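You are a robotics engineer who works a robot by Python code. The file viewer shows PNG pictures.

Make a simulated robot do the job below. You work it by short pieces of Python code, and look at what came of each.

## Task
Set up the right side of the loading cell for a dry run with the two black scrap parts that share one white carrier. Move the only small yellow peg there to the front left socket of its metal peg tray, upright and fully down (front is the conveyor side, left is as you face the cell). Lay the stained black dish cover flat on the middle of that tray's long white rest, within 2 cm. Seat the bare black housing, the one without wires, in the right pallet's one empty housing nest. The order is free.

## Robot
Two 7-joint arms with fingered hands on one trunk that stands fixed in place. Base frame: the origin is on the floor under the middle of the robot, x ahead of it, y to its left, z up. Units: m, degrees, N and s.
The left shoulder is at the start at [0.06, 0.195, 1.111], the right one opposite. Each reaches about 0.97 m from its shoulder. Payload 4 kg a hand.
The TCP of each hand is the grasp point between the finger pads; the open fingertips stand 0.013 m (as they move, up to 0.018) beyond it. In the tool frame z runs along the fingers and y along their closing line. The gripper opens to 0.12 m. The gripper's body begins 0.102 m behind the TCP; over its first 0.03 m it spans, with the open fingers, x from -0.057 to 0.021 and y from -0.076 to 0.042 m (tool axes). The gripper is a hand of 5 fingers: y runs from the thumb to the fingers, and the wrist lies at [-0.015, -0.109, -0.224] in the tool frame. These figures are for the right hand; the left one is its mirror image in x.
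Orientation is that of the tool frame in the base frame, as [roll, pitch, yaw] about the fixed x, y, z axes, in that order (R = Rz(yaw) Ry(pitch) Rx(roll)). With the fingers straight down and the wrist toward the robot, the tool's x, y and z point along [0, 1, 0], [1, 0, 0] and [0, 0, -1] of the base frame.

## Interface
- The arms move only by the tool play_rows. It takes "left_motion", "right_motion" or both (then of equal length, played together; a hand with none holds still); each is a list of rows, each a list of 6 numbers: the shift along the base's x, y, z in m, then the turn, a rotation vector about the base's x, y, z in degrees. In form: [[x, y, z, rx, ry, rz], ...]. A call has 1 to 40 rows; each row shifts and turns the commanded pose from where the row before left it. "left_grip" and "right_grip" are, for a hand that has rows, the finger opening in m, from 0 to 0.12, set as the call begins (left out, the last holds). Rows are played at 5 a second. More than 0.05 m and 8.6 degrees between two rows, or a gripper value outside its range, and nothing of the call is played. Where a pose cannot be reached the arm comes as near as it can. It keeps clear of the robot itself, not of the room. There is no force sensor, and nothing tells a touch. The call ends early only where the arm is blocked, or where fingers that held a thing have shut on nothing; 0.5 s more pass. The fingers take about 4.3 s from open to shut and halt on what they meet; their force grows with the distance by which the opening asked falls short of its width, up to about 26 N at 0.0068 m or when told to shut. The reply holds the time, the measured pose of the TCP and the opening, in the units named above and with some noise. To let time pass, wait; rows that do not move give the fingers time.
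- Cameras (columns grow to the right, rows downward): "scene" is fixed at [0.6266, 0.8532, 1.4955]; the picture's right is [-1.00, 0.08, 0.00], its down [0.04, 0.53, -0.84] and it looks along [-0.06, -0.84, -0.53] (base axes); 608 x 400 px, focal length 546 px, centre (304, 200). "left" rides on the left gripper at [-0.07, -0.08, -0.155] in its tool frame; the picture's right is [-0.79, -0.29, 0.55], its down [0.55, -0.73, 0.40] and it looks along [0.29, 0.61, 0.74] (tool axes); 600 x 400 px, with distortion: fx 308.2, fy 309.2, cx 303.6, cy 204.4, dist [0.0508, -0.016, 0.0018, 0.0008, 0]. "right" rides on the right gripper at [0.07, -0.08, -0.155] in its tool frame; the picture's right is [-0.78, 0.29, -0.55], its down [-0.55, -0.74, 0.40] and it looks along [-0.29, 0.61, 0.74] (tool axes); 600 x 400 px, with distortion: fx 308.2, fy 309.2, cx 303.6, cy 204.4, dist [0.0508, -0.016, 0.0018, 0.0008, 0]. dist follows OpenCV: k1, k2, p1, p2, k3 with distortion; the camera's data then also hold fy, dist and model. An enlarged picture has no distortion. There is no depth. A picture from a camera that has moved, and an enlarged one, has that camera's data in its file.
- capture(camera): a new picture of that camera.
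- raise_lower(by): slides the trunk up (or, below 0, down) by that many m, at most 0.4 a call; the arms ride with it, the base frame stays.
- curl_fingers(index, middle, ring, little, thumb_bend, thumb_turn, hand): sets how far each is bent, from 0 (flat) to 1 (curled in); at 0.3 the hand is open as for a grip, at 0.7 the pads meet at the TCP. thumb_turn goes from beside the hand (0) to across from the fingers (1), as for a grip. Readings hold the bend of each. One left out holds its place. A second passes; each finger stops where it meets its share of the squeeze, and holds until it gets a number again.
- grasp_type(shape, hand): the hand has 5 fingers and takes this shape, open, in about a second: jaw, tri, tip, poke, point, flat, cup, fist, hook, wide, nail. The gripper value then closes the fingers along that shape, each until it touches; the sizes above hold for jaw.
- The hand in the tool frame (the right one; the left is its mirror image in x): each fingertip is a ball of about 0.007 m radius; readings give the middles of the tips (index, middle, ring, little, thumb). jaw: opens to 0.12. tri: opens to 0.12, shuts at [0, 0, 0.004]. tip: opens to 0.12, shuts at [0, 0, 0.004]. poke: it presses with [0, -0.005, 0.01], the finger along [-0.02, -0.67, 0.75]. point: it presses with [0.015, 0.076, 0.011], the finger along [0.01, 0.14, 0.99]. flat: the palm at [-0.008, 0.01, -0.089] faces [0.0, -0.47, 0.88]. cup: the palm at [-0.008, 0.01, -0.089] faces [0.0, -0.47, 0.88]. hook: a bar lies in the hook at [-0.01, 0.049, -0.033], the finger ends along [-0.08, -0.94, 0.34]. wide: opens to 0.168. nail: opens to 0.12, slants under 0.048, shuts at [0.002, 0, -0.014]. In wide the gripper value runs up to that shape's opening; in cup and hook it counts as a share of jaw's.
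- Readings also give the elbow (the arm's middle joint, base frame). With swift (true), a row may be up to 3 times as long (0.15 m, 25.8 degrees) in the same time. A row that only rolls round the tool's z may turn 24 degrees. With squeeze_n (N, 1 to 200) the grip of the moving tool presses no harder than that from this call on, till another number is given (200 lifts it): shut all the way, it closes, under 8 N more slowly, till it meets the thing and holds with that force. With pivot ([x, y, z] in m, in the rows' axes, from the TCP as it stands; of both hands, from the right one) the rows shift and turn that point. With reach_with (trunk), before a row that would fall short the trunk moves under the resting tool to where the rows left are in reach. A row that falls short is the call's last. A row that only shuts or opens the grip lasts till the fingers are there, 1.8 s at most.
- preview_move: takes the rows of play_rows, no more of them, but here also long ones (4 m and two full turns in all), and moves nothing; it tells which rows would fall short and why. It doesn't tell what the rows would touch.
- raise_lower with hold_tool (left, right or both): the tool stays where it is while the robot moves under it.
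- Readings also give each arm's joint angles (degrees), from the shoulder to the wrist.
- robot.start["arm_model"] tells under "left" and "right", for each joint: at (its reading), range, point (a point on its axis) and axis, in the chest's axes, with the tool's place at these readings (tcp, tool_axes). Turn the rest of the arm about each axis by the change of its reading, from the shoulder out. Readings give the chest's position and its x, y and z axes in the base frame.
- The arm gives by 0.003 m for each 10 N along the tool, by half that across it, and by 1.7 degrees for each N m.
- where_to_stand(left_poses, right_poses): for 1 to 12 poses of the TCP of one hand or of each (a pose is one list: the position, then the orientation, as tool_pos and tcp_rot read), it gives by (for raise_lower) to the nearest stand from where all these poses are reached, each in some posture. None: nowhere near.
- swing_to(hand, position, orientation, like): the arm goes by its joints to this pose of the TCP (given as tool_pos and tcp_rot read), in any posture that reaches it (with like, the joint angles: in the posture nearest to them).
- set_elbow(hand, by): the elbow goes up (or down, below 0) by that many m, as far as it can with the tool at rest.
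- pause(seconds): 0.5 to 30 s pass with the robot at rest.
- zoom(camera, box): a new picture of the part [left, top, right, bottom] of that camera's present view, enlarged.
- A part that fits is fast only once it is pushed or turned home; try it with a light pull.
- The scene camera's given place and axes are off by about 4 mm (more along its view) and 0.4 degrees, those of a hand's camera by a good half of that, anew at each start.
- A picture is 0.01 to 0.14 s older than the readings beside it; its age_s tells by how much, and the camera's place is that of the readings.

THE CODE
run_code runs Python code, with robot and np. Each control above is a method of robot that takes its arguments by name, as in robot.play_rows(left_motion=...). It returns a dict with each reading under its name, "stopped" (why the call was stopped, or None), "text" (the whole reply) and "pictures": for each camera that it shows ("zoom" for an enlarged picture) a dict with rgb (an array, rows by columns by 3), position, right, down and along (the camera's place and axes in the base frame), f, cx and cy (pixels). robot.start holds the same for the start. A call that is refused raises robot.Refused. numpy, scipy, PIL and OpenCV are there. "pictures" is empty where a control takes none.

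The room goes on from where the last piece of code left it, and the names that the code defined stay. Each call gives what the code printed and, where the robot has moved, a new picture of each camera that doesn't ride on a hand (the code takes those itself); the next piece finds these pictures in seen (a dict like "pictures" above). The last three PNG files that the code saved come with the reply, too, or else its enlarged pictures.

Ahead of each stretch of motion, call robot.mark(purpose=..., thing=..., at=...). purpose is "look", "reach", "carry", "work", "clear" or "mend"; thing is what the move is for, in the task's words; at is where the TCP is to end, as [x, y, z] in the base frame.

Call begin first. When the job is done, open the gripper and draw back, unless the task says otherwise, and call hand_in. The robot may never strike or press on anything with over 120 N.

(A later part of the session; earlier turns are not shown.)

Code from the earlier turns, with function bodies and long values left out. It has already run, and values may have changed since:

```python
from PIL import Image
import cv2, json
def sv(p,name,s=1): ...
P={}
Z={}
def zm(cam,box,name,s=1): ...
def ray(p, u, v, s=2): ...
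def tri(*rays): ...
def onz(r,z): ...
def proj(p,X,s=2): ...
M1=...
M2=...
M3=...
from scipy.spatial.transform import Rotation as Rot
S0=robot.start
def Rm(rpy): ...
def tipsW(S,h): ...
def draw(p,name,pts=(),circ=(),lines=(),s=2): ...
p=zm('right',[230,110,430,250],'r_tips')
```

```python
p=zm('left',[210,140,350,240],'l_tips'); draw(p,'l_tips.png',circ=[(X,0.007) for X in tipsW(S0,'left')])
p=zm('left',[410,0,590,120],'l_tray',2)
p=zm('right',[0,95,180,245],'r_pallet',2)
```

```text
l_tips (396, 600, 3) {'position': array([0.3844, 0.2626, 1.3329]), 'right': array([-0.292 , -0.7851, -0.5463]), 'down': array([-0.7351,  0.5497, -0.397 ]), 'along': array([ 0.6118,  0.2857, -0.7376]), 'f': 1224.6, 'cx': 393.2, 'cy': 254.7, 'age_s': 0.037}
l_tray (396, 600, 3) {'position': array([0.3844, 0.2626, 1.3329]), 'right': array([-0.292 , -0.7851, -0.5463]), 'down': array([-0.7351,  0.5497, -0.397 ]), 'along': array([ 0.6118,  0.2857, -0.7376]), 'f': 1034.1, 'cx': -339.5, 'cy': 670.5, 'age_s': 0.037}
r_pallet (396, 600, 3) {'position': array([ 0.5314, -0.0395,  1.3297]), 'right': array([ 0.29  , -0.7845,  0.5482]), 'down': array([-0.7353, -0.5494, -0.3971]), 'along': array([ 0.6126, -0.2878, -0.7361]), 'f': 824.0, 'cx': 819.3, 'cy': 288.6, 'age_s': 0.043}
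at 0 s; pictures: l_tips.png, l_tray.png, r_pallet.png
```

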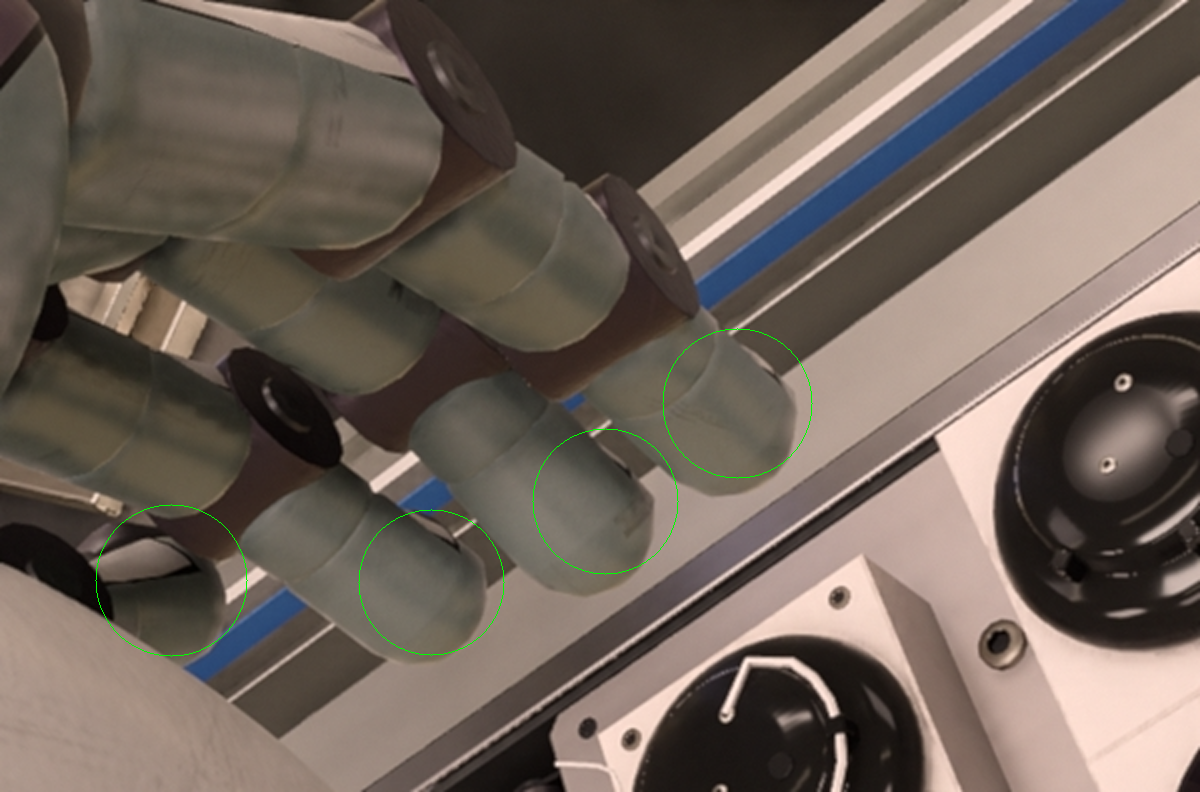

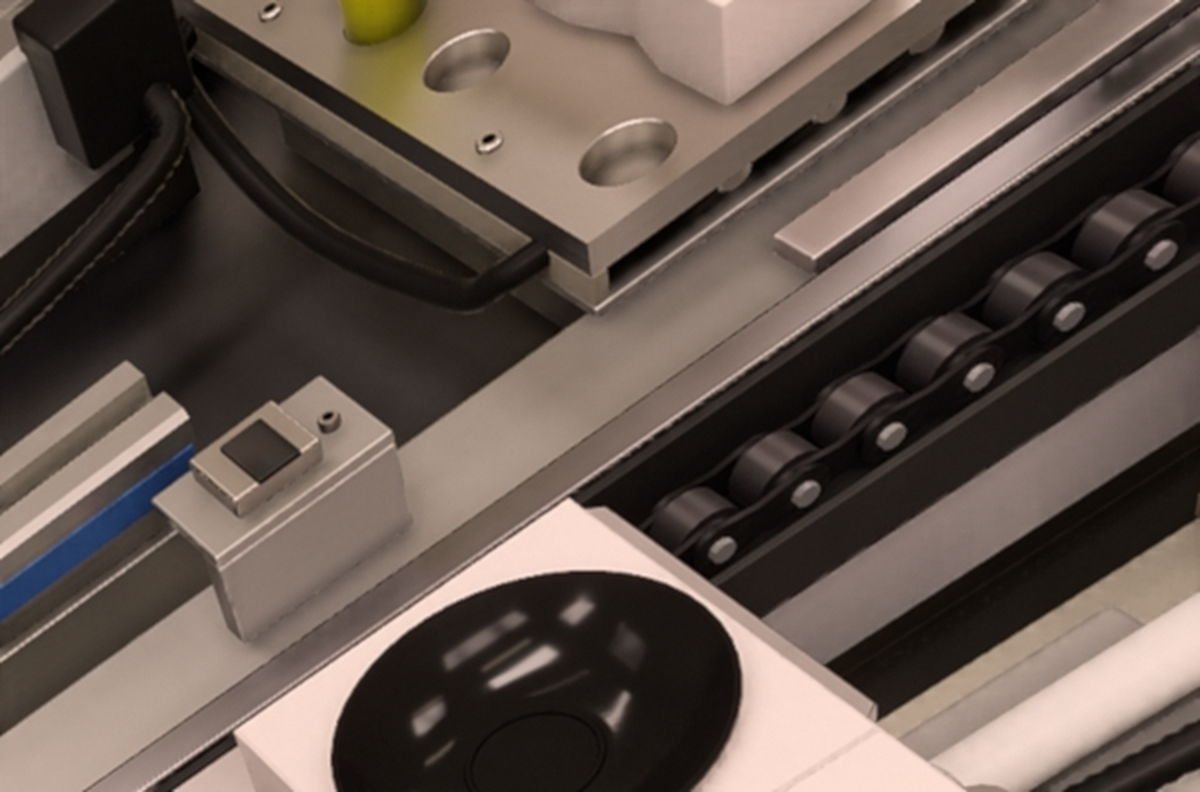

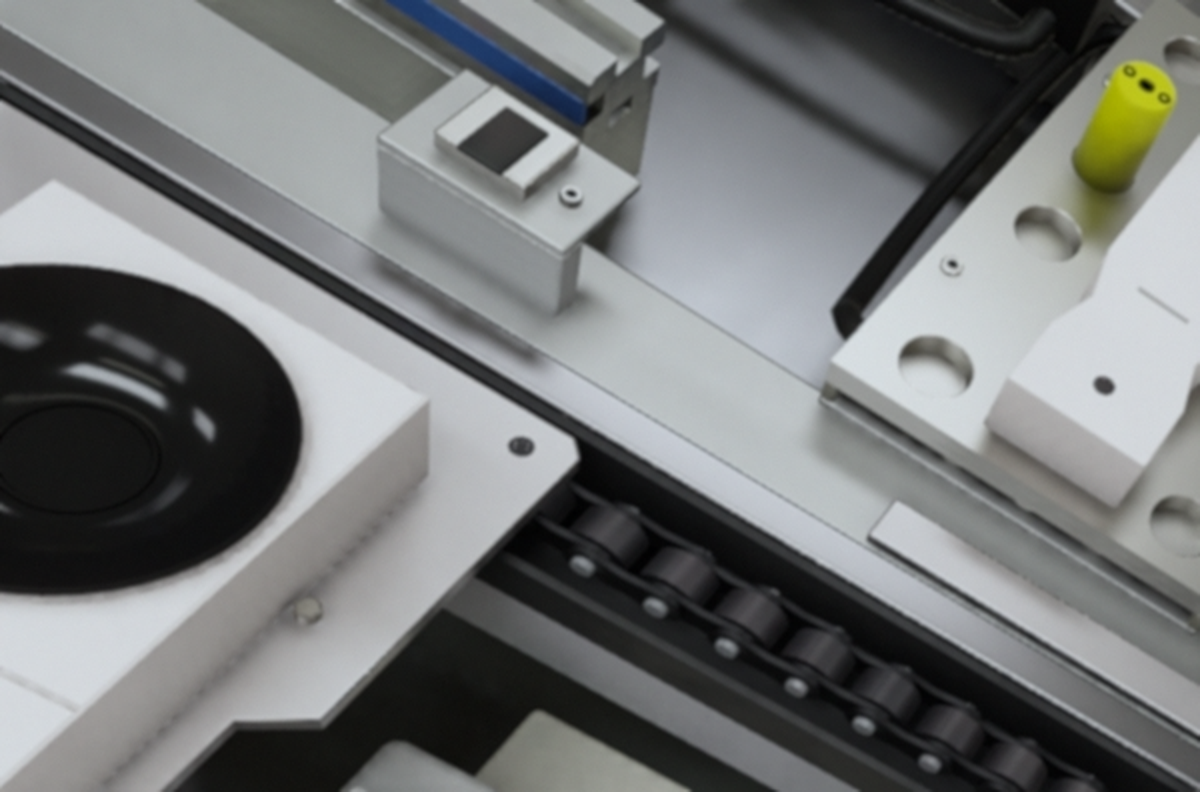

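```python
from scipy.optimize import least_squares
OBS=[]
for k,(a,b) in M1.items(): OBS+= [('s_tray',k,*a),('r_tray',k,*b)]
for k,(a,b) in M2.items():
    k={'n1':'n_BL','n2':'n_FL','n3':'m1','n4':'m4'}.get(k,k); OBS+= [('s_carrier',k,*a),('l_carrier',k,*b)]
for k,(a,b) in M3.items(): OBS+= [('s_nest',k,*a),('l_nest',k,*b)]
OBS+=[('l_tray','sockFL',628,152),('l_tray','sock2',466,61),('l_tray','screwF',488,139),('l_tray','trayFL',588,244),('l_tray','screwB',270,7),('s_tray','screwB',288,516),
('l_tray','sens',329,416),('r_pallet','sens',572,193),('s_tray','sens',1038,682),
('l_tray','c2_BR',571,497),('r_pallet','c2_BR',428,400),('s_nest','c2_BR',96,115),
('l_tray','c2_BL',234,732),('r_pallet','c2_BL',54,180),('s_nest','c2_BL',81,340),
('r_pallet','pal_BR',521,446),('s_nest','pal_BR',32,230),
('l_tray','bar1',773,235),('r_pallet','bar1',898,501),('l_tray','bar2',813,260),('r_pallet','bar2',869,538),
('l_nest','c2sc',1137,422),('s_nest','c2sc',958,289),
('l_tray','restbot',726,104),('r_tray','restbot',418,551),('s_tray','restbot',1024,394)]
tL=tipsW(S0,'left'); tR=tipsW(S0,'right')
FIX=[('l_tips',tL[0],722,421,0.0007),('l_tips',tL[1],582,522,0.0007),('l_tips',tL[2],414,590,0.0007),
('r_tips',tR[0],487,467,0.0007),('r_tips',tR[1],589,541,0.0007),('r_tips',tR[2],711,588,0.0007),
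('s_lhand',tL[4],1052,571,0.001),('s_rhand',tR[4],1103,701,0.001),('s_rhand',tR[0],225,752,0.001),('s_lhand',tL[2],203,693,0.001)]
CAM={'s':0,'l':1,'r':2}
def shotkey(n): return (n[0],)+tuple(np.round(Z[n]['position'],4))
def corr(p,c):
    q=dict(p); A=np.stack([p['right'],p['down'],p['along']],1)
    U,_,Vt=np.linalg.svd(A); A=U@Vt
    q['position']=p['position']+A@c[:3]; A2=A@Rot.from_rotvec(c[3:]).as_matrix()
    q['right'],q['down'],q['along']=A2.T
    return q
CC=np.zeros((3,6)); SH={}; PT={}
def BA(verbose=True):
    global CC,SH,PT
    names=sorted({o[1] for o in OBS}); names=[n for n in names if len({shotkey(o[0]) for o in OBS if o[1]==n})>1]
    obs=[o for o in OBS if o[1] in names]
    pics=sorted({o[0] for o in obs}|{f[0] for f in FIX})
    shots=sorted({shotkey(n) for n in pics if n[0]!='s'})
    X0=np.array([tri(*[ray(Z[o[0]],o[2],o[3]) for o in obs if o[1]==n])[0] for n in names])
    ns=len(shots)
    def un(x): return x[:18].reshape(3,6),x[18:18+6*ns].reshape(ns,6),x[18+6*ns:].reshape(-1,3)
    def res(x):
        C,Sx,X=un(x); r=[]
        Q={n:corr(Z[n],C[CAM[n[0]]]+(Sx[shots.index(shotkey(n))] if n[0]!='s' else 0)) for n in pics}
        for n,k,u,v in obs: r+=list((proj(Q[n],X[names.index(k)])[0]-[u,v])/1.2)
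        for n,W,u,v,sg in FIX:
            d=(W-Q[n]['position'])@Q[n]['along']; r+=list((proj(Q[n],W)[0]-[u,v])/(sg*2*Q[n]['f']/d))
        r+=list(C[0]/[.004,.004,.006,.007,.007,.007])+list((C[1:]/[.0022,.0022,.003,.004,.004,.004]).ravel())+list((Sx/[.0004,.0004,.0004,.0015,.0015,.0015]).ravel())
        return np.array(r)
    s=least_squares(res,np.r_[np.zeros(18+6*ns),X0.ravel()],loss='soft_l1',f_scale=2,x_scale=0.001)
    CC,Sx,X=un(s.x); SH=dict(zip(shots,Sx)); PT=dict(zip(names,X))
    cov=np.linalg.inv(s.jac.T@s.jac); sd=np.sqrt(np.diag(cov))[18+6*ns:].reshape(-1,3)
    r=res(s.x); print('rms',np.sqrt(np.mean(r**2)),'max',np.abs(r).max()); print(CC)
    for i,o in enumerate(obs):
        if np.abs(r[2*i:2*i+2]).max()>2.5: print('big',o,r[2*i:2*i+2])
    if verbose:
        for n,x,e in zip(names,X,sd): print(n,x,e)
def Q(n): return corr(Z[n],CC[CAM[n[0]]]+SH.get(shotkey(n),0))
BA()
```

```text
rms 0.4581792868009639 max 1.7882271154654936
[[-0.0028 -0.002  -0.0047 -0.0056 -0.0071 -0.0013]
 [ 0.0012 -0.0017  0.0029 -0.0017  0.0011  0.0021]
 [ 0.0005  0.0002  0.002   0.0001 -0.0001  0.0012]]
bar1 [ 0.7605 -0.0007  0.9034] [0.001  0.0009 0.0015]
bar2 [ 0.7476 -0.0005  0.903 ] [0.001  0.0009 0.0015]
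brass [0.5228 0.3374 0.9335] [0.0008 0.0007 0.001 ]
c2_BL [0.7039 0.16   0.9381] [0.0009 0.0007 0.0012]
c2_BR [0.7036 0.0832 0.9384] [0.0008 0.0007 0.0011]
c2sc [0.5235 0.148  0.9312] [0.0007 0.0007 0.0011]
car_BL [0.7037 0.3757 0.9386] [0.001  0.0008 0.0011]
car_BR [0.7037 0.2988 0.9382] [0.0009 0.0007 0.0011]
car_FL [0.5305 0.3759 0.9387] [0.0008 0.0008 0.001 ]
dishbot [0.5736 0.3373 0.9281] [0.0008 0.0007 0.0011]
h2 [0.6716 0.3314 0.9594] [0.0009 0.0007 0.001 ]
hcenter [0.6576 0.3414 0.9592] [0.0009 0.0007 0.001 ]
m1 [0.6186 0.2616 0.9313] [0.0008 0.0006 0.001 ]
m2 [0.6186 0.2038 0.9314] [0.0008 0.0006 0.0011]
m3 [0.6886 0.2037 0.9311] [0.0009 0.0006 0.0011]
m4 [0.6885 0.2615 0.9312] [0.0009 0.0006 0.0011]
n_BL [0.6037 0.2617 0.9315] [0.0008 0.0006 0.001 ]
n_BR [0.6037 0.2038 0.9314] [0.0007 0.0006 0.0011]
n_FL [0.5339 0.2617 0.9315] [0.0007 0.0006 0.001 ]
n_FR [0.5338 0.2038 0.9313] [0.0007 0.0006 0.0011]
pal_BR [0.7214 0.074  0.9009] [0.0009 0.0008 0.0013]
pegtop [0.8824 0.0113 0.9623] [0.0012 0.0009 0.0013]
rest_BL [ 0.9509 -0.0071  0.9488] [0.0014 0.0011 0.0015]
rest_BR [ 0.9513 -0.0476  0.9485] [0.0014 0.0011 0.0015]
rest_FL [ 0.783  -0.0074  0.9484] [0.001  0.0008 0.0012]
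rest_FR [ 0.7827 -0.0471  0.9492] [0.001  0.0008 0.0013]
restback [ 0.9375 -0.0271  0.9497] [0.0013 0.0011 0.0015]
restbot [ 0.7831 -0.0074  0.923 ] [0.001  0.0009 0.0013]
restfront [ 0.7967 -0.0271  0.9497] [0.001  0.0008 0.0013]
restmid [ 0.8672 -0.0271  0.9496] [0.0012 0.0009 0.0014]
sc1 [0.5234 0.3117 0.9316] [0.0008 0.0007 0.001 ]
sc2 [0.5234 0.3635 0.9317] [0.0008 0.0007 0.001 ]
screwB [0.9122 0.024  0.9239] [0.0013 0.001  0.0015]
screwF [0.8201 0.0246 0.9244] [0.0011 0.0008 0.0014]
sens [0.7686 0.0972 0.9334] [0.001  0.0007 0.0012]
sock2 [0.8496 0.011  0.9224] [0.0011 0.0009 0.0014]
sockFL [0.7907 0.011  0.9224] [0.001  0.0008 0.0013]
trayFL [0.7749 0.0312 0.9218] [0.001  0.0008 0.0013]
wh [0.6526 0.2374 0.9507] [0.0008 0.0006 0.0011]
at 0 s; pictures: none, as the robot has not moved
```

```python
def circ3(c,r,n=72):
    t=np.linspace(0,2*np.pi,n+1); return np.array(c)+np.stack([r*np.cos(t),r*np.sin(t),0*t],1)
def outline(n,seed,thr=110,s=2):
    im=cv2.resize(np.asarray(Z[n]['rgb']).astype(np.uint8),None,fx=s,fy=s,interpolation=cv2.INTER_CUBIC)
    g=cv2.cvtColor(im,cv2.COLOR_RGB2GRAY); m=(g<thr).astype(np.uint8)
    cs,_=cv2.findContours(m,cv2.RETR_EXTERNAL,cv2.CHAIN_APPROX_NONE)
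    for c in cs:
        if cv2.pointPolygonTest(c,seed,False)>0: return c[:,0].astype(float)+0.5
def fitcirc(sets,x0,fixz=None):
    R=[ray(Q(n),u,v) for n,pts in sets for u,v in pts]
    O=np.array([r[0] for r in R]);D=np.array([r[1] for r in R])
    def res(x):
        z=x[2] if fixz is None else fixz
        X=O+D*((z-O[:,2])/D[:,2])[:,None]; return np.linalg.norm(X[:,:2]-x[:2],axis=1)-x[3]
    s=least_squares(res,x0,loss='cauchy',f_scale=0.0003,x_scale=.001); return s.x,np.median(np.abs(res(s.x)))
a=outline('s_carrier',(846,367),80); b=outline('l_carrier',(600,476),120)
dish,e=fitcirc([('s_carrier',a[::6]),('l_carrier',b[::5])],[.574,.337,.942,.035]); print('dish',dish,e)
a=outline('s_carrier',(330,340),80); b=outline('l_carrier',(450,260),120)
hous,e=fitcirc([('s_carrier',a[a[:,1]>260][::6]),('l_carrier',b[::5])],[.66,.337,.942,.035]); print('housing',hous,e)
nest,e=fitcirc([('s_nest',[(611,585),(946,580),(775,470),(700,481),(640,523),(860,484),(922,527),(640,648)]),('l_nest',[(463,500),(771,480),(625,360),(605,619),(510,400),(500,578),(735,405),(730,570)])],[.569,.233,.9314,.033],0.9314); print('nest',nest,e)
sock,e=fitcirc([('s_tray',[(919,459),(1022,449),(975,424),(965,484)]),('r_tray',[(317,478),(405,490),(355,448),(367,520)]),('l_tray',[(579,168),(678,134),(645,118),(610,186)])],[.79,.011,.9224,.01],0.9224); print('sock',sock,e)
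pg,e=fitcirc([('s_tray',[(380,302),(486,291),(436,269)]),('r_tray',[(637,175),(592,133),(564,152)])],[.882,.011,.961,.01],0.9615); print('peg',pg,e)
bo,e=fitcirc([('s_carrier',[(180,285),(468,275),(310,378),(200,337),(235,190),(330,168),(420,186)])],[.66,.337,.955,.024],0.955); print('boss',bo,e)
for k,a,b in [('clipR',(375,160),(504,163)),('clipF',(472,243),(470,250)),('clipL',(410,358),(384,270)),('btn',(370,216),(463,191))]:
    print(k,*tri(ray(Q('s_carrier'),*a),ray(Q('l_carrier'),*b)))
db,e=fitcirc([('s_carrier',[(772,368),(921,366),(846,313),(846,422)]),('l_carrier',[(557,478),(643,472),(603,432),(597,520)])],[.574,.337,.928,.012]); print('dishbot',db,e)
p=zm('scene',[222,312,292,368],'s_h',2)
p=zm('left',[315,172,390,230],'l_h',2)
p=zm('scene',[285,312,355,368],'s_d',2)
```

```text
dish [0.5736 0.3375 0.942  0.0356] 0.00011618018447059203
housing [0.6609 0.3376 0.941  0.0355] 0.00033863772587573726
nest [0.5685 0.2332 0.932  0.0316] 0.0002686284565926386
sock [0.7907 0.011  0.9219 0.0097] 0.00014761896898761537
peg [0.8823 0.0112 0.961  0.0093] 2.7805842487327835e-05
boss [0.6603 0.3341 0.955  0.0238] 0.00019426248945786026
clipR [0.6519 0.314  0.9594] [0.0005, 0.0005]
clipF [0.6356 0.3337 0.9583] [0.0002, 0.0002]
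clipL [0.646  0.3578 0.9582] [0.0002, 0.0002]
btn [0.6524 0.3274 0.9595] [0.0001, 0.0001]
dishbot [0.5735 0.3374 0.9283 0.012 ] 0.00011892154061000568
s_h (400, 608, 3) {'position': array([0.6266, 0.8532, 1.4955]), 'right': array([-0.9971,  0.0767,  0.    ]), 'down': array([ 0.041 ,  0.5333, -0.8449]), 'along': array([-0.0648, -0.8424, -0.5349]), 'f': 3897.2, 'cx': 639.7, 'cy': -800.0, 'age_s': 0.076}
l_h (396, 600, 3) {'position': array([0.3844, 0.2626, 1.3329]), 'right': array([-0.292 , -0.7851, -0.5463]), 'down': array([-0.7351,  0.5497, -0.397 ]), 'along': array([ 0.6118,  0.2857, -0.7376]), 'f': 2110.6, 'cx': -33.6, 'cy': 220.9, 'age_s': 0.037}
s_d (400, 608, 3) {'position': array([0.6266, 0.8532, 1.4955]), 'right': array([-0.9971,  0.0767,  0.    ]), 'down': array([ 0.041 ,  0.5333, -0.8449]), 'along': array([-0.0648, -0.8424, -0.5349]), 'f': 3897.2, 'cx': 189.7, 'cy': -800.0, 'age_s': 0.076}
at 0 s; pictures: s_h.png, l_h.png, s_d.png
```

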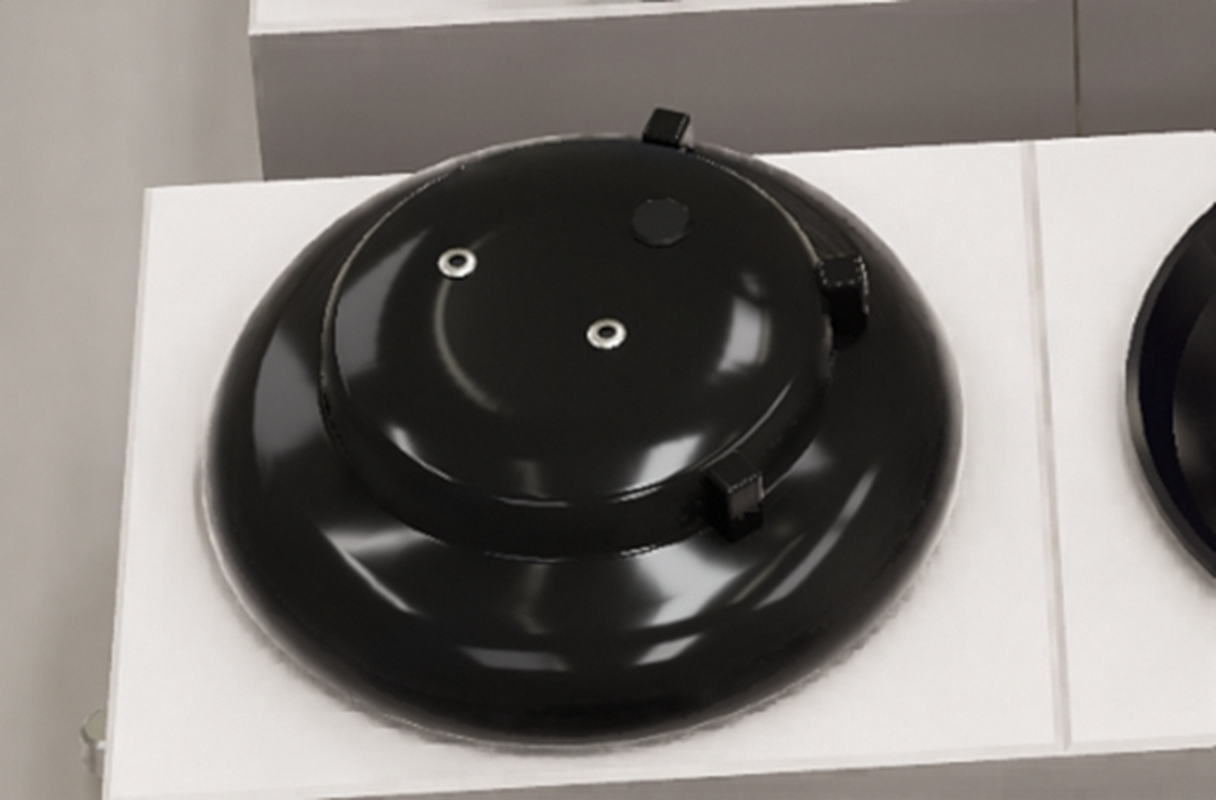

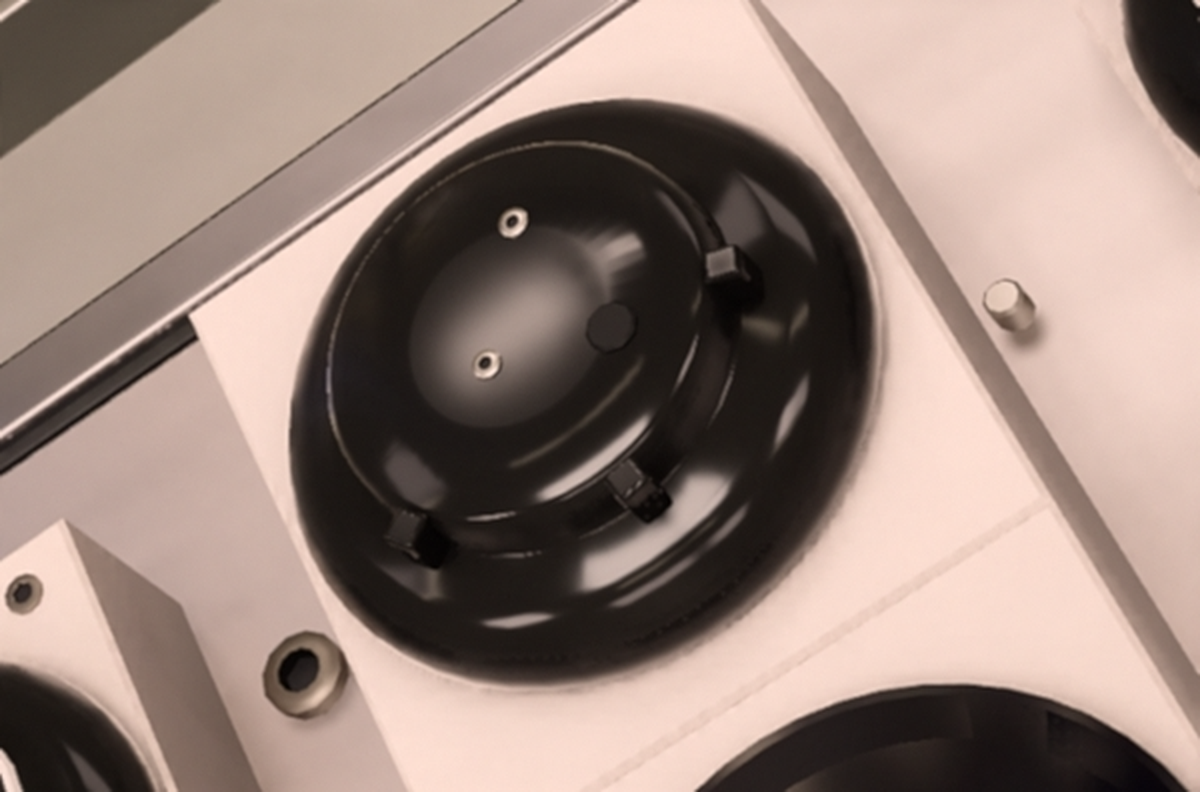

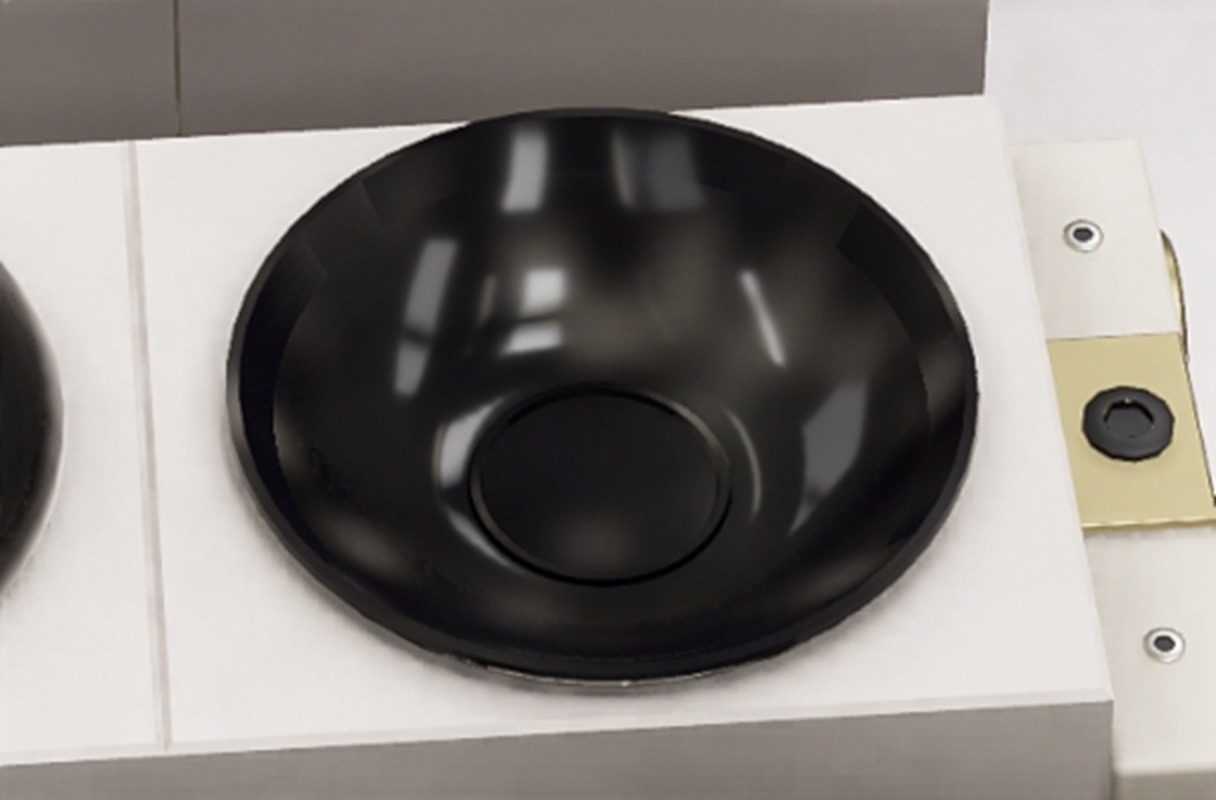

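```python
Z['s_full']=P['scene'];Z['l_full']=P['left'];Z['r_full']=P['right']
print('cable tie',*tri(ray(Q('s_full'),581,293),ray(Q('r_full'),392,683)))
print('post tie',*tri(ray(Q('s_full'),386,329),ray(Q('r_full'),520,410)))
print('blackbox',*tri(ray(Q('s_tray'),122,575),ray(Q('l_tray'),50,58)))
# vertical edges: plan-view bearings
def bear(n,u,v):
    o,d=ray(Q(n),u,v); return o[:2],d[:2]/np.linalg.norm(d[:2])
def x2(a,b):
    t=np.linalg.solve(np.stack([a[1],-b[1]],1),b[0]-a[0]); return a[0]+t[0]*a[1]
for su in [(288,0),(333,0),(348,380),(374,380)]:
    for ru in [(950,0),(1130,5)]:
        print('post',su,ru,x2(bear('s_full',*su),bear('r_full',*ru)))
for su in [(0,405),(150,795),(0,640)]:
    for lu in [(75,0),(0,42)]:
        print('lav',su,lu,x2(bear('s_full',*su),bear('l_full',*lu)))
for z in [1.0,1.03,1.06,1.09]: print('gantry',z,onz(ray(Q('s_full'),686,175),z),onz(ray(Q('s_full'),565,190),z))
def Rtool(head,pitch=0,roll=0):
    # head: yaw of closing line; pitch>0 wrist leans back; roll>0 wrist leans to the right (-y)
    R0=np.array([[0,1,0],[1,0,0],[0,0,-1.]]).T
    return Rot.from_euler('z',head,degrees=True).as_matrix()@Rot.from_euler('y',-pitch,degrees=True).as_matrix()@Rot.from_euler('x',roll,degrees=True).as_matrix()@R0
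def rpy(R): return Rot.from_matrix(R).as_euler('xyz',degrees=True)
CMD={h:(np.array(S0[h+'_tool_pos']),Rm(S0[h+'_tcp_rot'])) for h in ['left','right']}
def row(a,b): return [float(v) for v in np.r_[b[0]-a[0],Rot.from_matrix(b[1]@a[1].T).as_rotvec(degrees=True)]]
def prev(h,*poses):
    L=[CMD[h]]+[(np.array(p),R) for p,R in poses]
    r=robot.preview_move(**{h+'_motion':[row(a,b) for a,b in zip(L,L[1:])]}); return r
for pit in [6,8,10,12,15]:
    r=prev('right',([.87,.011,1.0],Rtool(12,pit)),([.8823,.012,.9545],Rtool(12,pit))); print(pit,r['text'])
for pit in [3,5,7,9,11]:
    r=prev('left',([.85,-.02,1.02],Rtool(-8,pit)),([.867,-.027,.972],Rtool(-8,pit))); print('L',pit,r['text'])
```

```text
cable tie [ 0.5897 -0.1168  1.0027] [0.0, 0.0]
post tie [ 0.7858 -0.1195  0.968 ] [0.0006, 0.0006]
blackbox [0.9244 0.0758 0.9481] [0.0007, 0.0007]
post (288, 0) (950, 0) [ 0.8345 -0.1277]
post (288, 0) (1130, 5) [ 0.8453 -0.1794]
post (333, 0) (950, 0) [ 0.7948 -0.1163]
post (333, 0) (1130, 5) [ 0.8023 -0.1603]
post (348, 380) (950, 0) [ 0.8333 -0.1274]
post (348, 380) (1130, 5) [ 0.8439 -0.1788]
post (374, 380) (950, 0) [ 0.8052 -0.1193]
post (374, 380) (1130, 5) [ 0.8135 -0.1653]
lav (0, 405) (75, 0) [0.8509 0.4668]
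lav (0, 405) (0, 42) [0.8303 0.503 ]
lav (150, 795) (75, 0) [0.8472 0.4652]
lav (150, 795) (0, 42) [0.8271 0.5012]
lav (0, 640) (75, 0) [0.8803 0.4798]
lav (0, 640) (0, 42) [0.8557 0.5168]
gantry 1.0 [ 0.4426 -0.4347  1.    ] [ 0.5954 -0.3967  1.    ]
gantry 1.03 [ 0.4539 -0.3572  1.03  ] [ 0.5974 -0.3215  1.03  ]
gantry 1.06 [ 0.4651 -0.2797  1.06  ] [ 0.5995 -0.2463  1.06  ]
gantry 1.09 [ 0.4763 -0.2022  1.09  ] [ 0.6015 -0.1711  1.09  ]
6 every row is in reach
right fingertips at the last pose, as now bent (base frame): [[0.945, 0.03, 0.958], [0.948, 0.014, 0.958], [0.952, -0.003, 0.963], [0.954, -0.018, 0.981], [0.815, -0.003, 0.947]]
8 every row is in reach
right fingertips at the last pose, as now bent (base frame): [[0.945, 0.03, 0.96], [0.948, 0.014, 0.96], [0.952, -0.003, 0.966], [0.953, -0.018, 0.984], [0.816, -0.003, 0.945]]
10 every row is in reach
right fingertips at the last pose, as now bent (base frame): [[0.944, 0.03, 0.963], [0.948, 0.014, 0.963], [0.952, -0.003, 0.968], [0.953, -0.018, 0.986], [0.816, -0.003, 0.942]]
12 every row is in reach
right fingertips at the last pose, as now bent (base frame): [[0.944, 0.03, 0.965], [0.948, 0.013, 0.965], [0.951, -0.003, 0.97], [0.951, -0.018, 0.988], [0.817, -0.003, 0.94]]
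15 every row is in reach
right fingertips at the last pose, as now bent (base frame): [[0.944, 0.03, 0.969], [0.947, 0.013, 0.969], [0.95, -0.003, 0.974], [0.95, -0.019, 0.991], [0.817, -0.003, 0.937]]
L 3 every row is in reach
left fingertips at the last pose, as now bent (base frame): [[0.93, -0.042, 0.97], [0.933, -0.025, 0.97], [0.936, -0.008, 0.975], [0.938, 0.007, 0.993], [0.798, -0.017, 0.966]]
L 5 every row is in reach
left fingertips at the last pose, as now bent (base frame): [[0.93, -0.042, 0.973], [0.933, -0.025, 0.973], [0.935, -0.008, 0.978], [0.937, 0.007, 0.996], [0.799, -0.017, 0.964]]
L 7 every row is in reach
left fingertips at the last pose, as now bent (base frame): [[0.93, -0.042, 0.975], [0.932, -0.025, 0.975], [0.935, -0.008, 0.98], [0.936, 0.007, 0.998], [0.799, -0.017, 0.961]]
L 9 every row is in reach
left fingertips at the last pose, as now bent (base frame): [[0.93, -0.042, 0.977], [0.932, -0.025, 0.977], [0.935, -0.008, 0.982], [0.935, 0.007, 1.0], [0.799, -0.017, 0.959]]
L 11 every row is in reach
left fingertips at the last pose, as now bent (base frame): [[0.93, -0.042, 0.98], [0.932, -0.025, 0.98], [0.934, -0.008, 0.985], [0.934, 0.007, 1.003], [0.8, -0.017, 0.957]]
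at 0 s; pictures: scene
```

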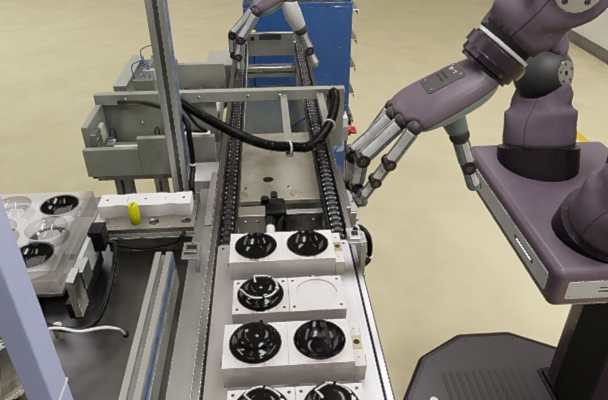

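```python
for pit in [-4,-2,0,2,4]:
    r=prev('right',([.87,.011,1.0],Rtool(12,pit)),([.8823,.012,.9545],Rtool(12,pit))); print(pit,r['text'].split('right fingertips')[0])
for hd in [-8,-25,-40]:
  for pit in [-4,-2,0]:
    r=prev('left',([.85,-.02,1.02],Rtool(hd,pit)),([.867,-.027,.972],Rtool(hd,pit))); print('L',hd,pit,r['text'].split('left fingertips')[0])
AM=S0['arm_model']
def fk(h,q,S=S0):
    m=AM[h]; R=np.eye(3); t=np.zeros(3); pts=[]
    for a,p,ax,qq in zip(m['at'],m['point'],m['axis'],q):
        p=np.array(p); ax=np.array(ax)/np.linalg.norm(ax); pts.append(R@p+t)
        Rj=Rot.from_rotvec(ax*np.radians(qq-a)).as_matrix(); t=t+R@(p-Rj@p); R=R@Rj
    c=np.array(S['chest position'])
    return R@np.array(m['tcp'])+t+c,R@np.array(m['tool_axes']).T,np.array(pts)+c
def ik(h,p,R,q0=None):
    q0=np.array(AM[h]['at'] if q0 is None else q0,float); rg=np.array(AM[h]['range'])
    def f(q):
        a,b,_=fk(h,q); return np.r_[(a-p)*1000,Rot.from_matrix(b@R.T).as_rotvec(degrees=True)*5,(q-q0)*0.01]
    s=least_squares(f,q0,bounds=(rg[:,0],rg[:,1])); return s.x,np.abs(s.fun[:6]).max()
for h,p,R in [('right',[.8823,.012,.9545],Rtool(12,0)),('right',[.8823,.012,.9545],Rtool(12,4)),('left',[.867,-.027,.972],Rtool(-8,0)),('left',[.5736,.3375,.95],Rtool(-90,0)),('left',[.661,.3376,.958],Rtool(-22,0))]:
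    q,e=ik(h,np.array(p),R); print(h,np.round(q,1),e,fk(h,q)[2][[3,5,6]])
```

```text
-4 right hand would fall short: row 1, 2 (row 1: the arm is stretched; short by 0.035 m and 1.0 degrees; no clear posture reaches the last pose from here; it does with the tool turned by [6.0, -29.0, 0.0] degrees about the base axes; with reach_with the robot looks for a place from which the rows are in reach)

-2 right hand would fall short: row 1, 2 (row 1: the arm is stretched; short by 0.025 m and 1.0 degrees; no clear posture reaches the last pose from here; it does with the tool turned by [6.0, -29.0, 0.0] degrees about the base axes; with reach_with the robot looks for a place from which the rows are in reach)

0 right hand would fall short: row 1, 2 (row 1: the arm is stretched; short by 0.017 m and 1.0 degrees; no clear posture reaches the last pose from here; it does with the tool turned by [25.0, -16.0, 0.0] degrees about the base axes; with reach_with the robot looks for a place from which the rows are in reach)

2 right hand would fall short: row 1, 2 (row 1: the arm is stretched; short by 0.005 m and 0.0 degrees; no clear posture reaches the last pose from here; it does with the tool turned by [25.0, -16.0, 1.0] degrees about the base axes; with reach_with the robot looks for a place from which the rows are in reach)

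4 every row is in reach

L -8 -4 left hand would fall short: row 1, 2 (row 1: the arm is stretched; short by 0.013 m and 0.0 degrees; no clear posture reaches the last pose from here; it does with the tool turned by [-4.0, -30.0, 0.0] degrees about the base axes; with reach_with the robot looks for a place from which the rows are in reach)

L -8 -2 left hand would fall short: row 1, 2 (row 1: the arm is stretched; short by 0.005 m and 0.0 degrees; no clear posture reaches the last pose from here; it does with the tool turned by [-4.0, -30.0, 0.0] degrees about the base axes; with reach_with the robot looks for a place from which the rows are in reach)

L -8 0 left hand would fall short: row 2 (row 2: the arm is stretched; short by 0.021 m and 0.0 degrees; no clear posture reaches the last pose from here; it does with the tool turned by [18.0, -24.0, 0.0] degrees about the base axes; with reach_with the robot looks for a place from which the rows are in reach)

L -25 -4 left hand would fall short: row 1, 2 (row 1: the arm is stretched; short by 0.021 m and 1.0 degrees; no clear posture reaches the last pose from here; it does with the tool turned by [10.0, -28.0, -1.0] degrees about the base axes; with reach_with the robot looks for a place from which the rows are in reach)

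L -25 -2 left hand would fall short: row 1, 2 (row 1: the arm is stretched; short by 0.011 m and 0.0 degrees; no clear posture reaches the last pose from here; it does with the tool turned by [10.0, -28.0, -1.0] degrees about the base axes; with reach_with the robot looks for a place from which the rows are in reach)

L -25 0 left hand would fall short: row 2 (row 2: the arm is stretched; short by 0.049 m and 0.0 degrees; no clear posture reaches the last pose from here; it does with the tool turned by [10.0, -28.0, 0.0] degrees about the base axes; with reach_with the robot looks for a place from which the rows are in reach)

L -40 -4 left hand would fall short: row 1, 2 (row 1: the arm is stretched; short by 0.035 m and 3.0 degrees; no clear posture reaches the last pose from here; it does with the tool turned by [3.0, -30.0, -1.0] degrees about the base axes; with reach_with the robot looks for a place from which the rows are in reach)

L -40 -2 left hand would fall short: row 1, 2 (row 1: the arm is stretched; short by 0.028 m and 2.0 degrees; no clear posture reaches the last pose from here; it does with the tool turned by [3.0, -30.0, -1.0] degrees about the base axes; with reach_with the robot looks for a place from which the rows are in reach)

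L -40 0 left hand would fall short: row 1, 2 (row 1: the arm is stretched; short by 0.018 m and 1.0 degrees; no clear posture reaches the last pose from here; it does with the tool turned by [3.0, -30.0, 0.0] degrees about the base axes; with reach_with the robot looks for a place from which the rows are in reach)

right [ -8.9  86.7  58.3  22.3 -89.8  54.5  21.2] 10.763998569751188 [[ 0.4045 -0.1133  1.1421]
 [ 0.7616 -0.0293  1.1738]
 [ 0.8045 -0.0201  1.1192]]
right [ -9.   86.5  55.1  22.4 -88.   51.2  22. ] 1.393849179433082 [[ 0.4046 -0.1134  1.1411]
 [ 0.7619 -0.029   1.1695]
 [ 0.807  -0.0193  1.1168]]
left [-11.6  85.5  55.   22.3 -89.3  57.4  27.5] 4.996493399181401 [[ 0.4004  0.102   1.1521]
 [ 0.7533  0.0052  1.1935]
 [ 0.7958 -0.0009  1.1382]]
left [ 41.8  37.5  39.1  82.8  -6.2  69.2 -96.1] 0.0030695428515362033 [[0.2539 0.417  1.3094]
 [0.5886 0.4462 1.1737]
 [0.5886 0.404  1.1178]]
left [ 28.6  29.5  23.1  96.8 -21.5  22.7 -22.3] 0.0020898538547269746 [[0.2463 0.3736 1.3552]
 [0.5659 0.3922 1.1817]
 [0.6049 0.3764 1.1258]]
at 0 s; pictures: scene
```

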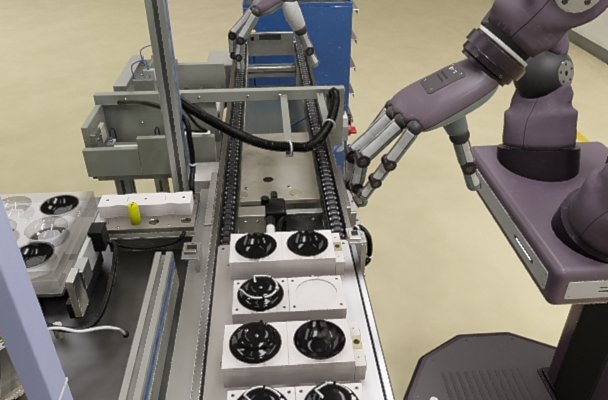

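```python
from scipy.interpolate import PchipInterpolator
def plan(h,wps,v=0.03,w=6.0,nmin=3):
    L=[CMD[h]]+[(np.array(p,float),R) for p,R in wps]
    d=[max(np.linalg.norm(b[0]-a[0])/v,np.degrees(Rot.from_matrix(b[1]@a[1].T).magnitude())/w,1e-3) for a,b in zip(L,L[1:])]
    s=np.r_[0,np.cumsum(d)]
    Y=np.array([np.r_[p,Rot.from_matrix(R@L[0][1].T).as_rotvec()] for p,R in L])
    f=PchipInterpolator(s,Y)
    n=max(nmin,int(np.ceil(s[-1]*1.3)))
    while True:
        t=np.linspace(0,1,n+1); u=(0.25*t+0.75*(3*t**2-2*t**3))*s[-1]
        Ps=[(y[:3],Rot.from_rotvec(y[3:]).as_matrix()@L[0][1]) for y in f(u)]
        rows=[row(a,b) for a,b in zip(Ps,Ps[1:])]; A=np.array(rows)
        if np.linalg.norm(A[:,:3],axis=1).max()<0.048 and np.linalg.norm(A[:,3:],axis=1).max()<8.3: break
        n+=1
    return rows,Ps
def show(r,h):
    print('stopped:',r['stopped'],'t',r['time_s'])
    R=Rm(r[h+'_tcp_rot'])
    print(' pos',r[h+'_tool_pos'],'cmd',CMD[h][0],'roterr',Rot.from_matrix(R@CMD[h][1].T).as_rotvec(degrees=True),'w',r[h+'_gripper_width'])
    print(' bend',r[h+'_bend'],'tips',r[h+'_fingertips']); print(' q',r[h+'_joint angles'],'elbow',r[h+'_elbow'],'chest',r['chest position']); print(tipsW(r,h))
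def go(h,wps,grip=None,v=0.03,w=6.0,nmin=3,**kw):
    global S
    rows,Ps=plan(h,wps,v,w,nmin)
    a={h+'_motion':rows}
    if grip is not None: a[h+'_grip']=grip
    S=robot.play_rows(**a,**kw); CMD[h]=Ps[-1]; show(S,h)
    if S['stopped']: print(S['text'])
    return S
def grip(h,g,n=1,**kw):
    global S
    S=robot.play_rows(**{h+'_motion':[[0]*6]*n,h+'_grip':g},**kw); show(S,h); return S
def zat(cam,X,name,wd=100,s=2):
    f=robot.capture(camera=cam)['pictures'][cam]; u,v=proj(corr(f,CC[CAM[cam[0]]]),np.array(X),1)[0]
    H,W=f['rgb'].shape[:2]; ht=wd*2/3
    l=int(np.clip(u-wd/2,0,W-wd)); t=int(np.clip(v-ht/2,0,H-ht))
    p=robot.zoom(camera=cam,box=[l,t,l+int(wd),t+int(ht)])['pictures']['zoom']; Z[name]=p; sv(p,name+'.png',s); return p
RP=Rtool(12,8)
wps=[([.69,-.02,1.125],Rtool(6,4)),([.83,.012,1.04],RP),([.8823,.013,.99],RP)]
rows,Ps=plan('right',wps); print(len(rows)); print(np.array([p for p,_ in Ps]))
t=robot.preview_move(right_motion=rows)['text']; print(t)
if t.startswith('every row'):
    robot.mark(purpose='reach',thing='small yellow peg',at=[.8823,.013,.9545])
    r=robot.grasp_type(shape='tri',hand='right'); show(r,'right')
    go('right',wps,grip=0.038)
    zat('scene',[.8823,.011,.965],'s_p1',102); zat('right',[.87,.011,.955],'r_p1',200)
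```

```text
17
[[ 0.6099 -0.1098  1.1746]
 [ 0.6142 -0.1024  1.1719]
 [ 0.6214 -0.0906  1.1674]
 [ 0.6314 -0.0755  1.1612]
 [ 0.6441 -0.0585  1.1533]
 [ 0.6594 -0.0416  1.1438]
 [ 0.6772 -0.027   1.1328]
 [ 0.6973 -0.0169  1.1206]
 [ 0.7207 -0.0085  1.1072]
 [ 0.7463 -0.0011  1.0929]
 [ 0.7725  0.0049  1.078 ]
 [ 0.7976  0.0091  1.0627]
 [ 0.8201  0.0115  1.0474]
 [ 0.839   0.0123  1.0327]
 [ 0.8548  0.0127  1.0184]
 [ 0.8674  0.0129  1.0058]
 [ 0.8766  0.013   0.9961]
 [ 0.8823  0.013   0.99  ]]
every row is in reach
right fingertips at the last pose, as now bent (base frame): [[0.945, 0.031, 0.996], [0.948, 0.015, 0.996], [0.952, -0.002, 1.001], [0.954, -0.017, 1.019], [0.816, -0.002, 0.98]]
stopped: None t 0.9
 pos [0.6095, -0.1095, 1.1748] cmd [ 0.6099 -0.1098  1.1746] roterr [-0.1    -0.0001 -0.1   ] w 0.1201
 bend [0.3, 0.3, 0.92, 0.93, 0.3, 0.97] tips [[0.0087, 0.0667, 0.0048], [-0.0083, 0.067, 0.0047], [-0.0237, -0.0108, -0.0596], [-0.0382, -0.0116, -0.0681], [0.0002, -0.0664, 0.0012]]
 q [-26.5, 12.6, -0.8, 104.9, -47.0, 43.9, 48.7] elbow [0.1625, -0.2629, 1.4449] chest [0.002, 0.001, 1.1112]
[[ 0.6762 -0.1008  1.1699]
 [ 0.6765 -0.1178  1.17  ]
 [ 0.5988 -0.1332  1.2344]
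 [ 0.598  -0.1477  1.2429]
 [ 0.5431 -0.1093  1.1737]]
stopped: None t 5.0
 pos [0.8815, 0.0128, 0.9907] cmd [0.8823 0.013  0.99  ] roterr [-0.077  -0.1186  0.0001] w 0.0382
 bend [0.57, 0.57, 0.95, 0.96, 0.57, 1.0] tips [[0.0076, 0.026, 0.0048], [-0.0073, 0.0263, 0.0033], [-0.0233, -0.0094, -0.0667], [-0.0372, -0.0102, -0.0734], [-0.0001, -0.0272, 0.0046]]
 q [-14.2, 71.7, 13.9, 39.5, -52.8, 36.6, 28.3] elbow [0.3958, -0.1317, 1.2116] chest [0.0029, 0.0005, 1.1113]
[[ 0.9058  0.0257  0.9896]
 [ 0.9089  0.0112  0.9912]
 [ 0.868  -0.0138  1.0555]
 [ 0.8692 -0.0277  1.062 ]
 [ 0.8558  0.0072  0.9823]]
at 5 s; pictures: scene, s_p1.png, r_p1.png
```

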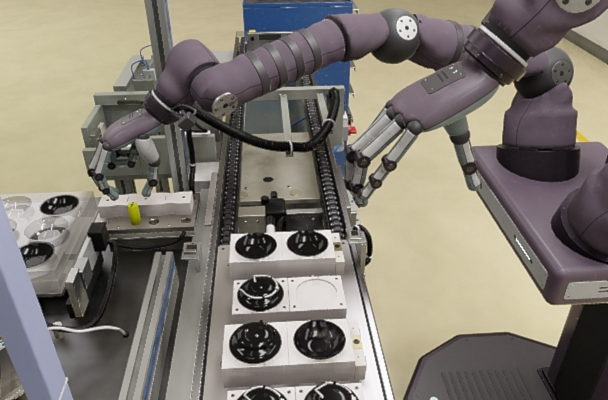

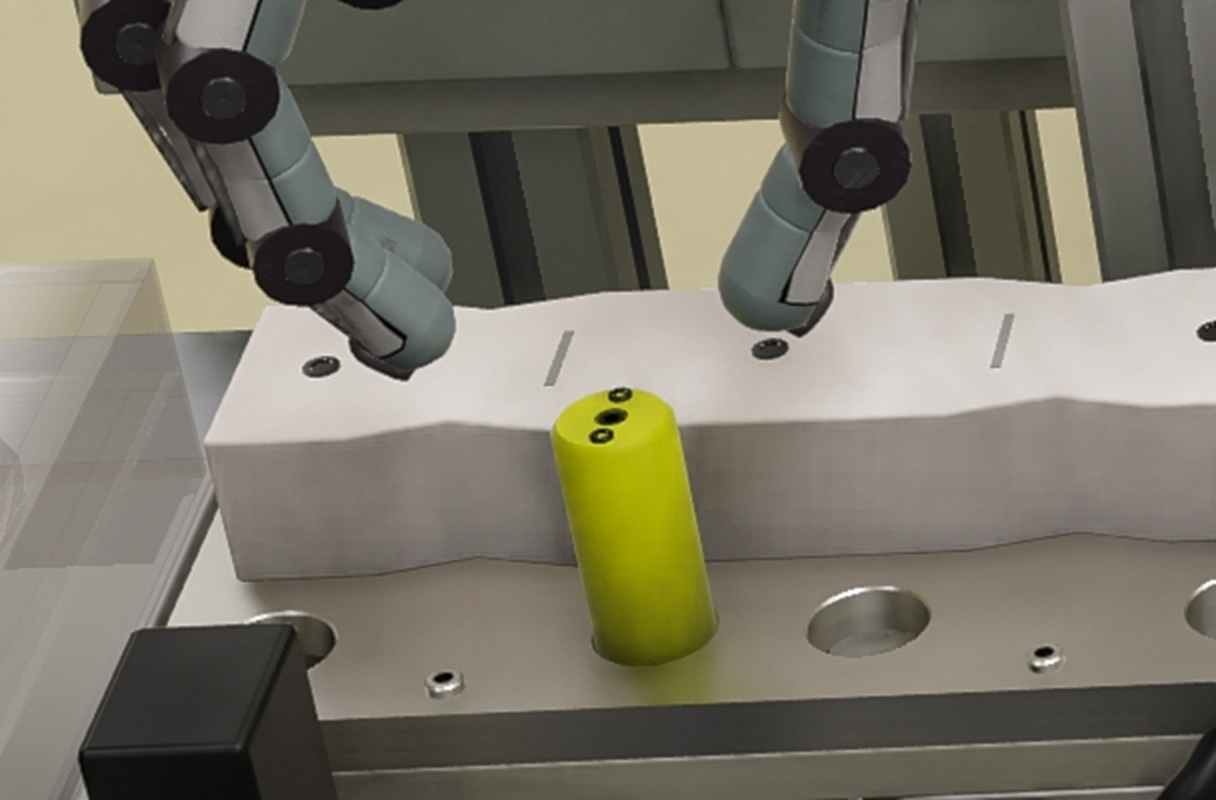

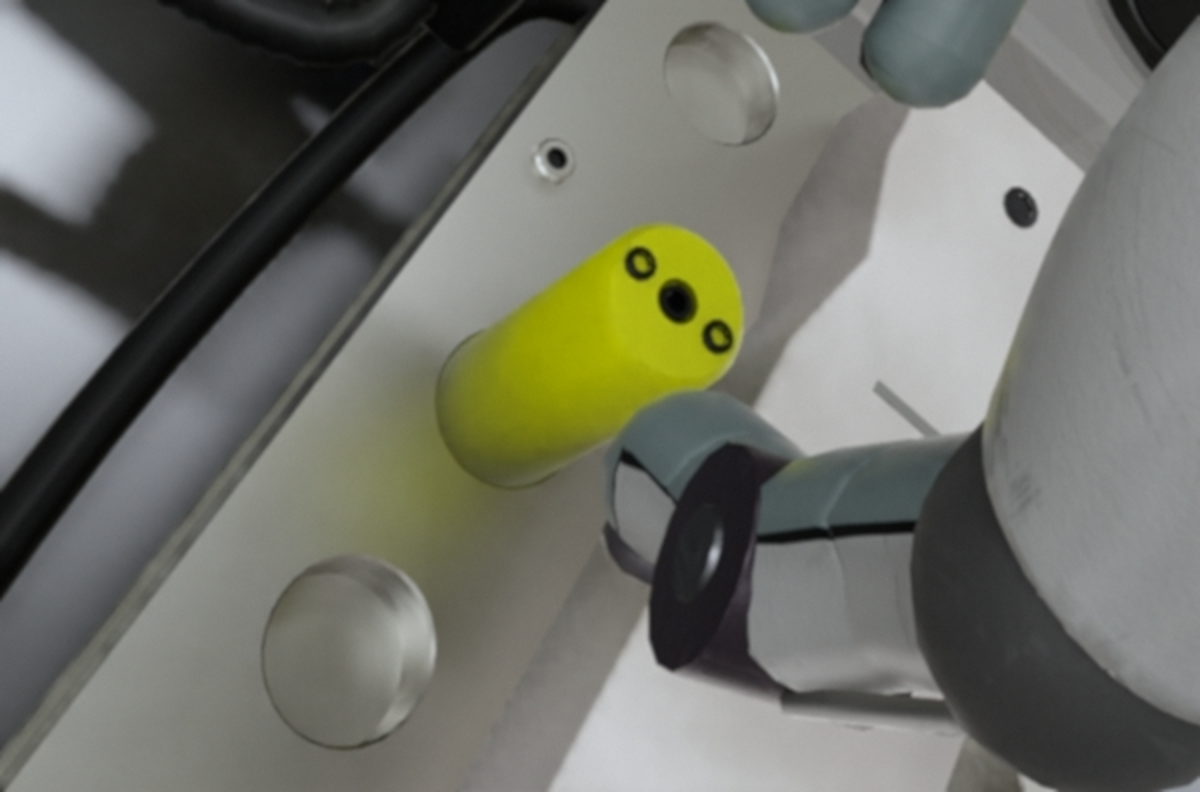

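```python
S1=S; t1=tipsW(S1,'right')
OBS+=[('r_p1','pegtop',677.5,301),('r_p1','screwB',556,158),('r_p1','restback',1020,207),('r_p1','sock2',350,651),('s_p1','pegtop',610.5,416),('s_p1','restmid',769.5,348.5),('s_p1','restback',321,366.5),('s_p1','screwB',444,678),('s_p1','screwF',1044,653)]
FIX+=[('s_p1',t1[0],412,324,0.0007),('s_p1',t1[1],410,265,0.0007),('s_p1',t1[4],765,286,0.0007),('r_p1',t1[1],926,46,0.0007)]
BA(False)
for k in ['pegtop','sock2','sockFL','restmid','restback','restfront','screwB','screwF','car_FL','hcenter']: print(k,PT[k])
draw(Q('s_p1'),'a.png',circ=[(X,0.007) for X in t1])
zat('right',[.80,.011,.925],'r_p1b',200)
draw(Q('r_p1b'),'r_p1b.png',pts=[PT['sockFL'],PT['screwF']],lines=[circ3(PT['sockFL'],.0097)])
r=robot.capture(camera='right'); print(r['text'])
```

```text
rms 0.5076327337510409 max 2.1750538459760436
[[-0.0024 -0.0021 -0.005  -0.0059 -0.0078 -0.0012]
 [ 0.0014 -0.0018  0.0027 -0.002   0.0001  0.0016]
 [ 0.0011 -0.0004  0.0024  0.0015 -0.0003  0.0007]]
pegtop [0.8829 0.0115 0.9626]
sock2 [0.8499 0.0113 0.9225]
sockFL [0.7911 0.0113 0.9225]
restmid [ 0.8675 -0.0268  0.9498]
restback [ 0.9378 -0.0268  0.9498]
restfront [ 0.7971 -0.0269  0.9498]
screwB [0.9123 0.0249 0.9244]
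screwF [0.8205 0.0249 0.9244]
car_FL [0.5306 0.376  0.9387]
hcenter [0.6577 0.3416 0.9593]
taken
at 5 s; pictures: a.png, r_p1b.png
```

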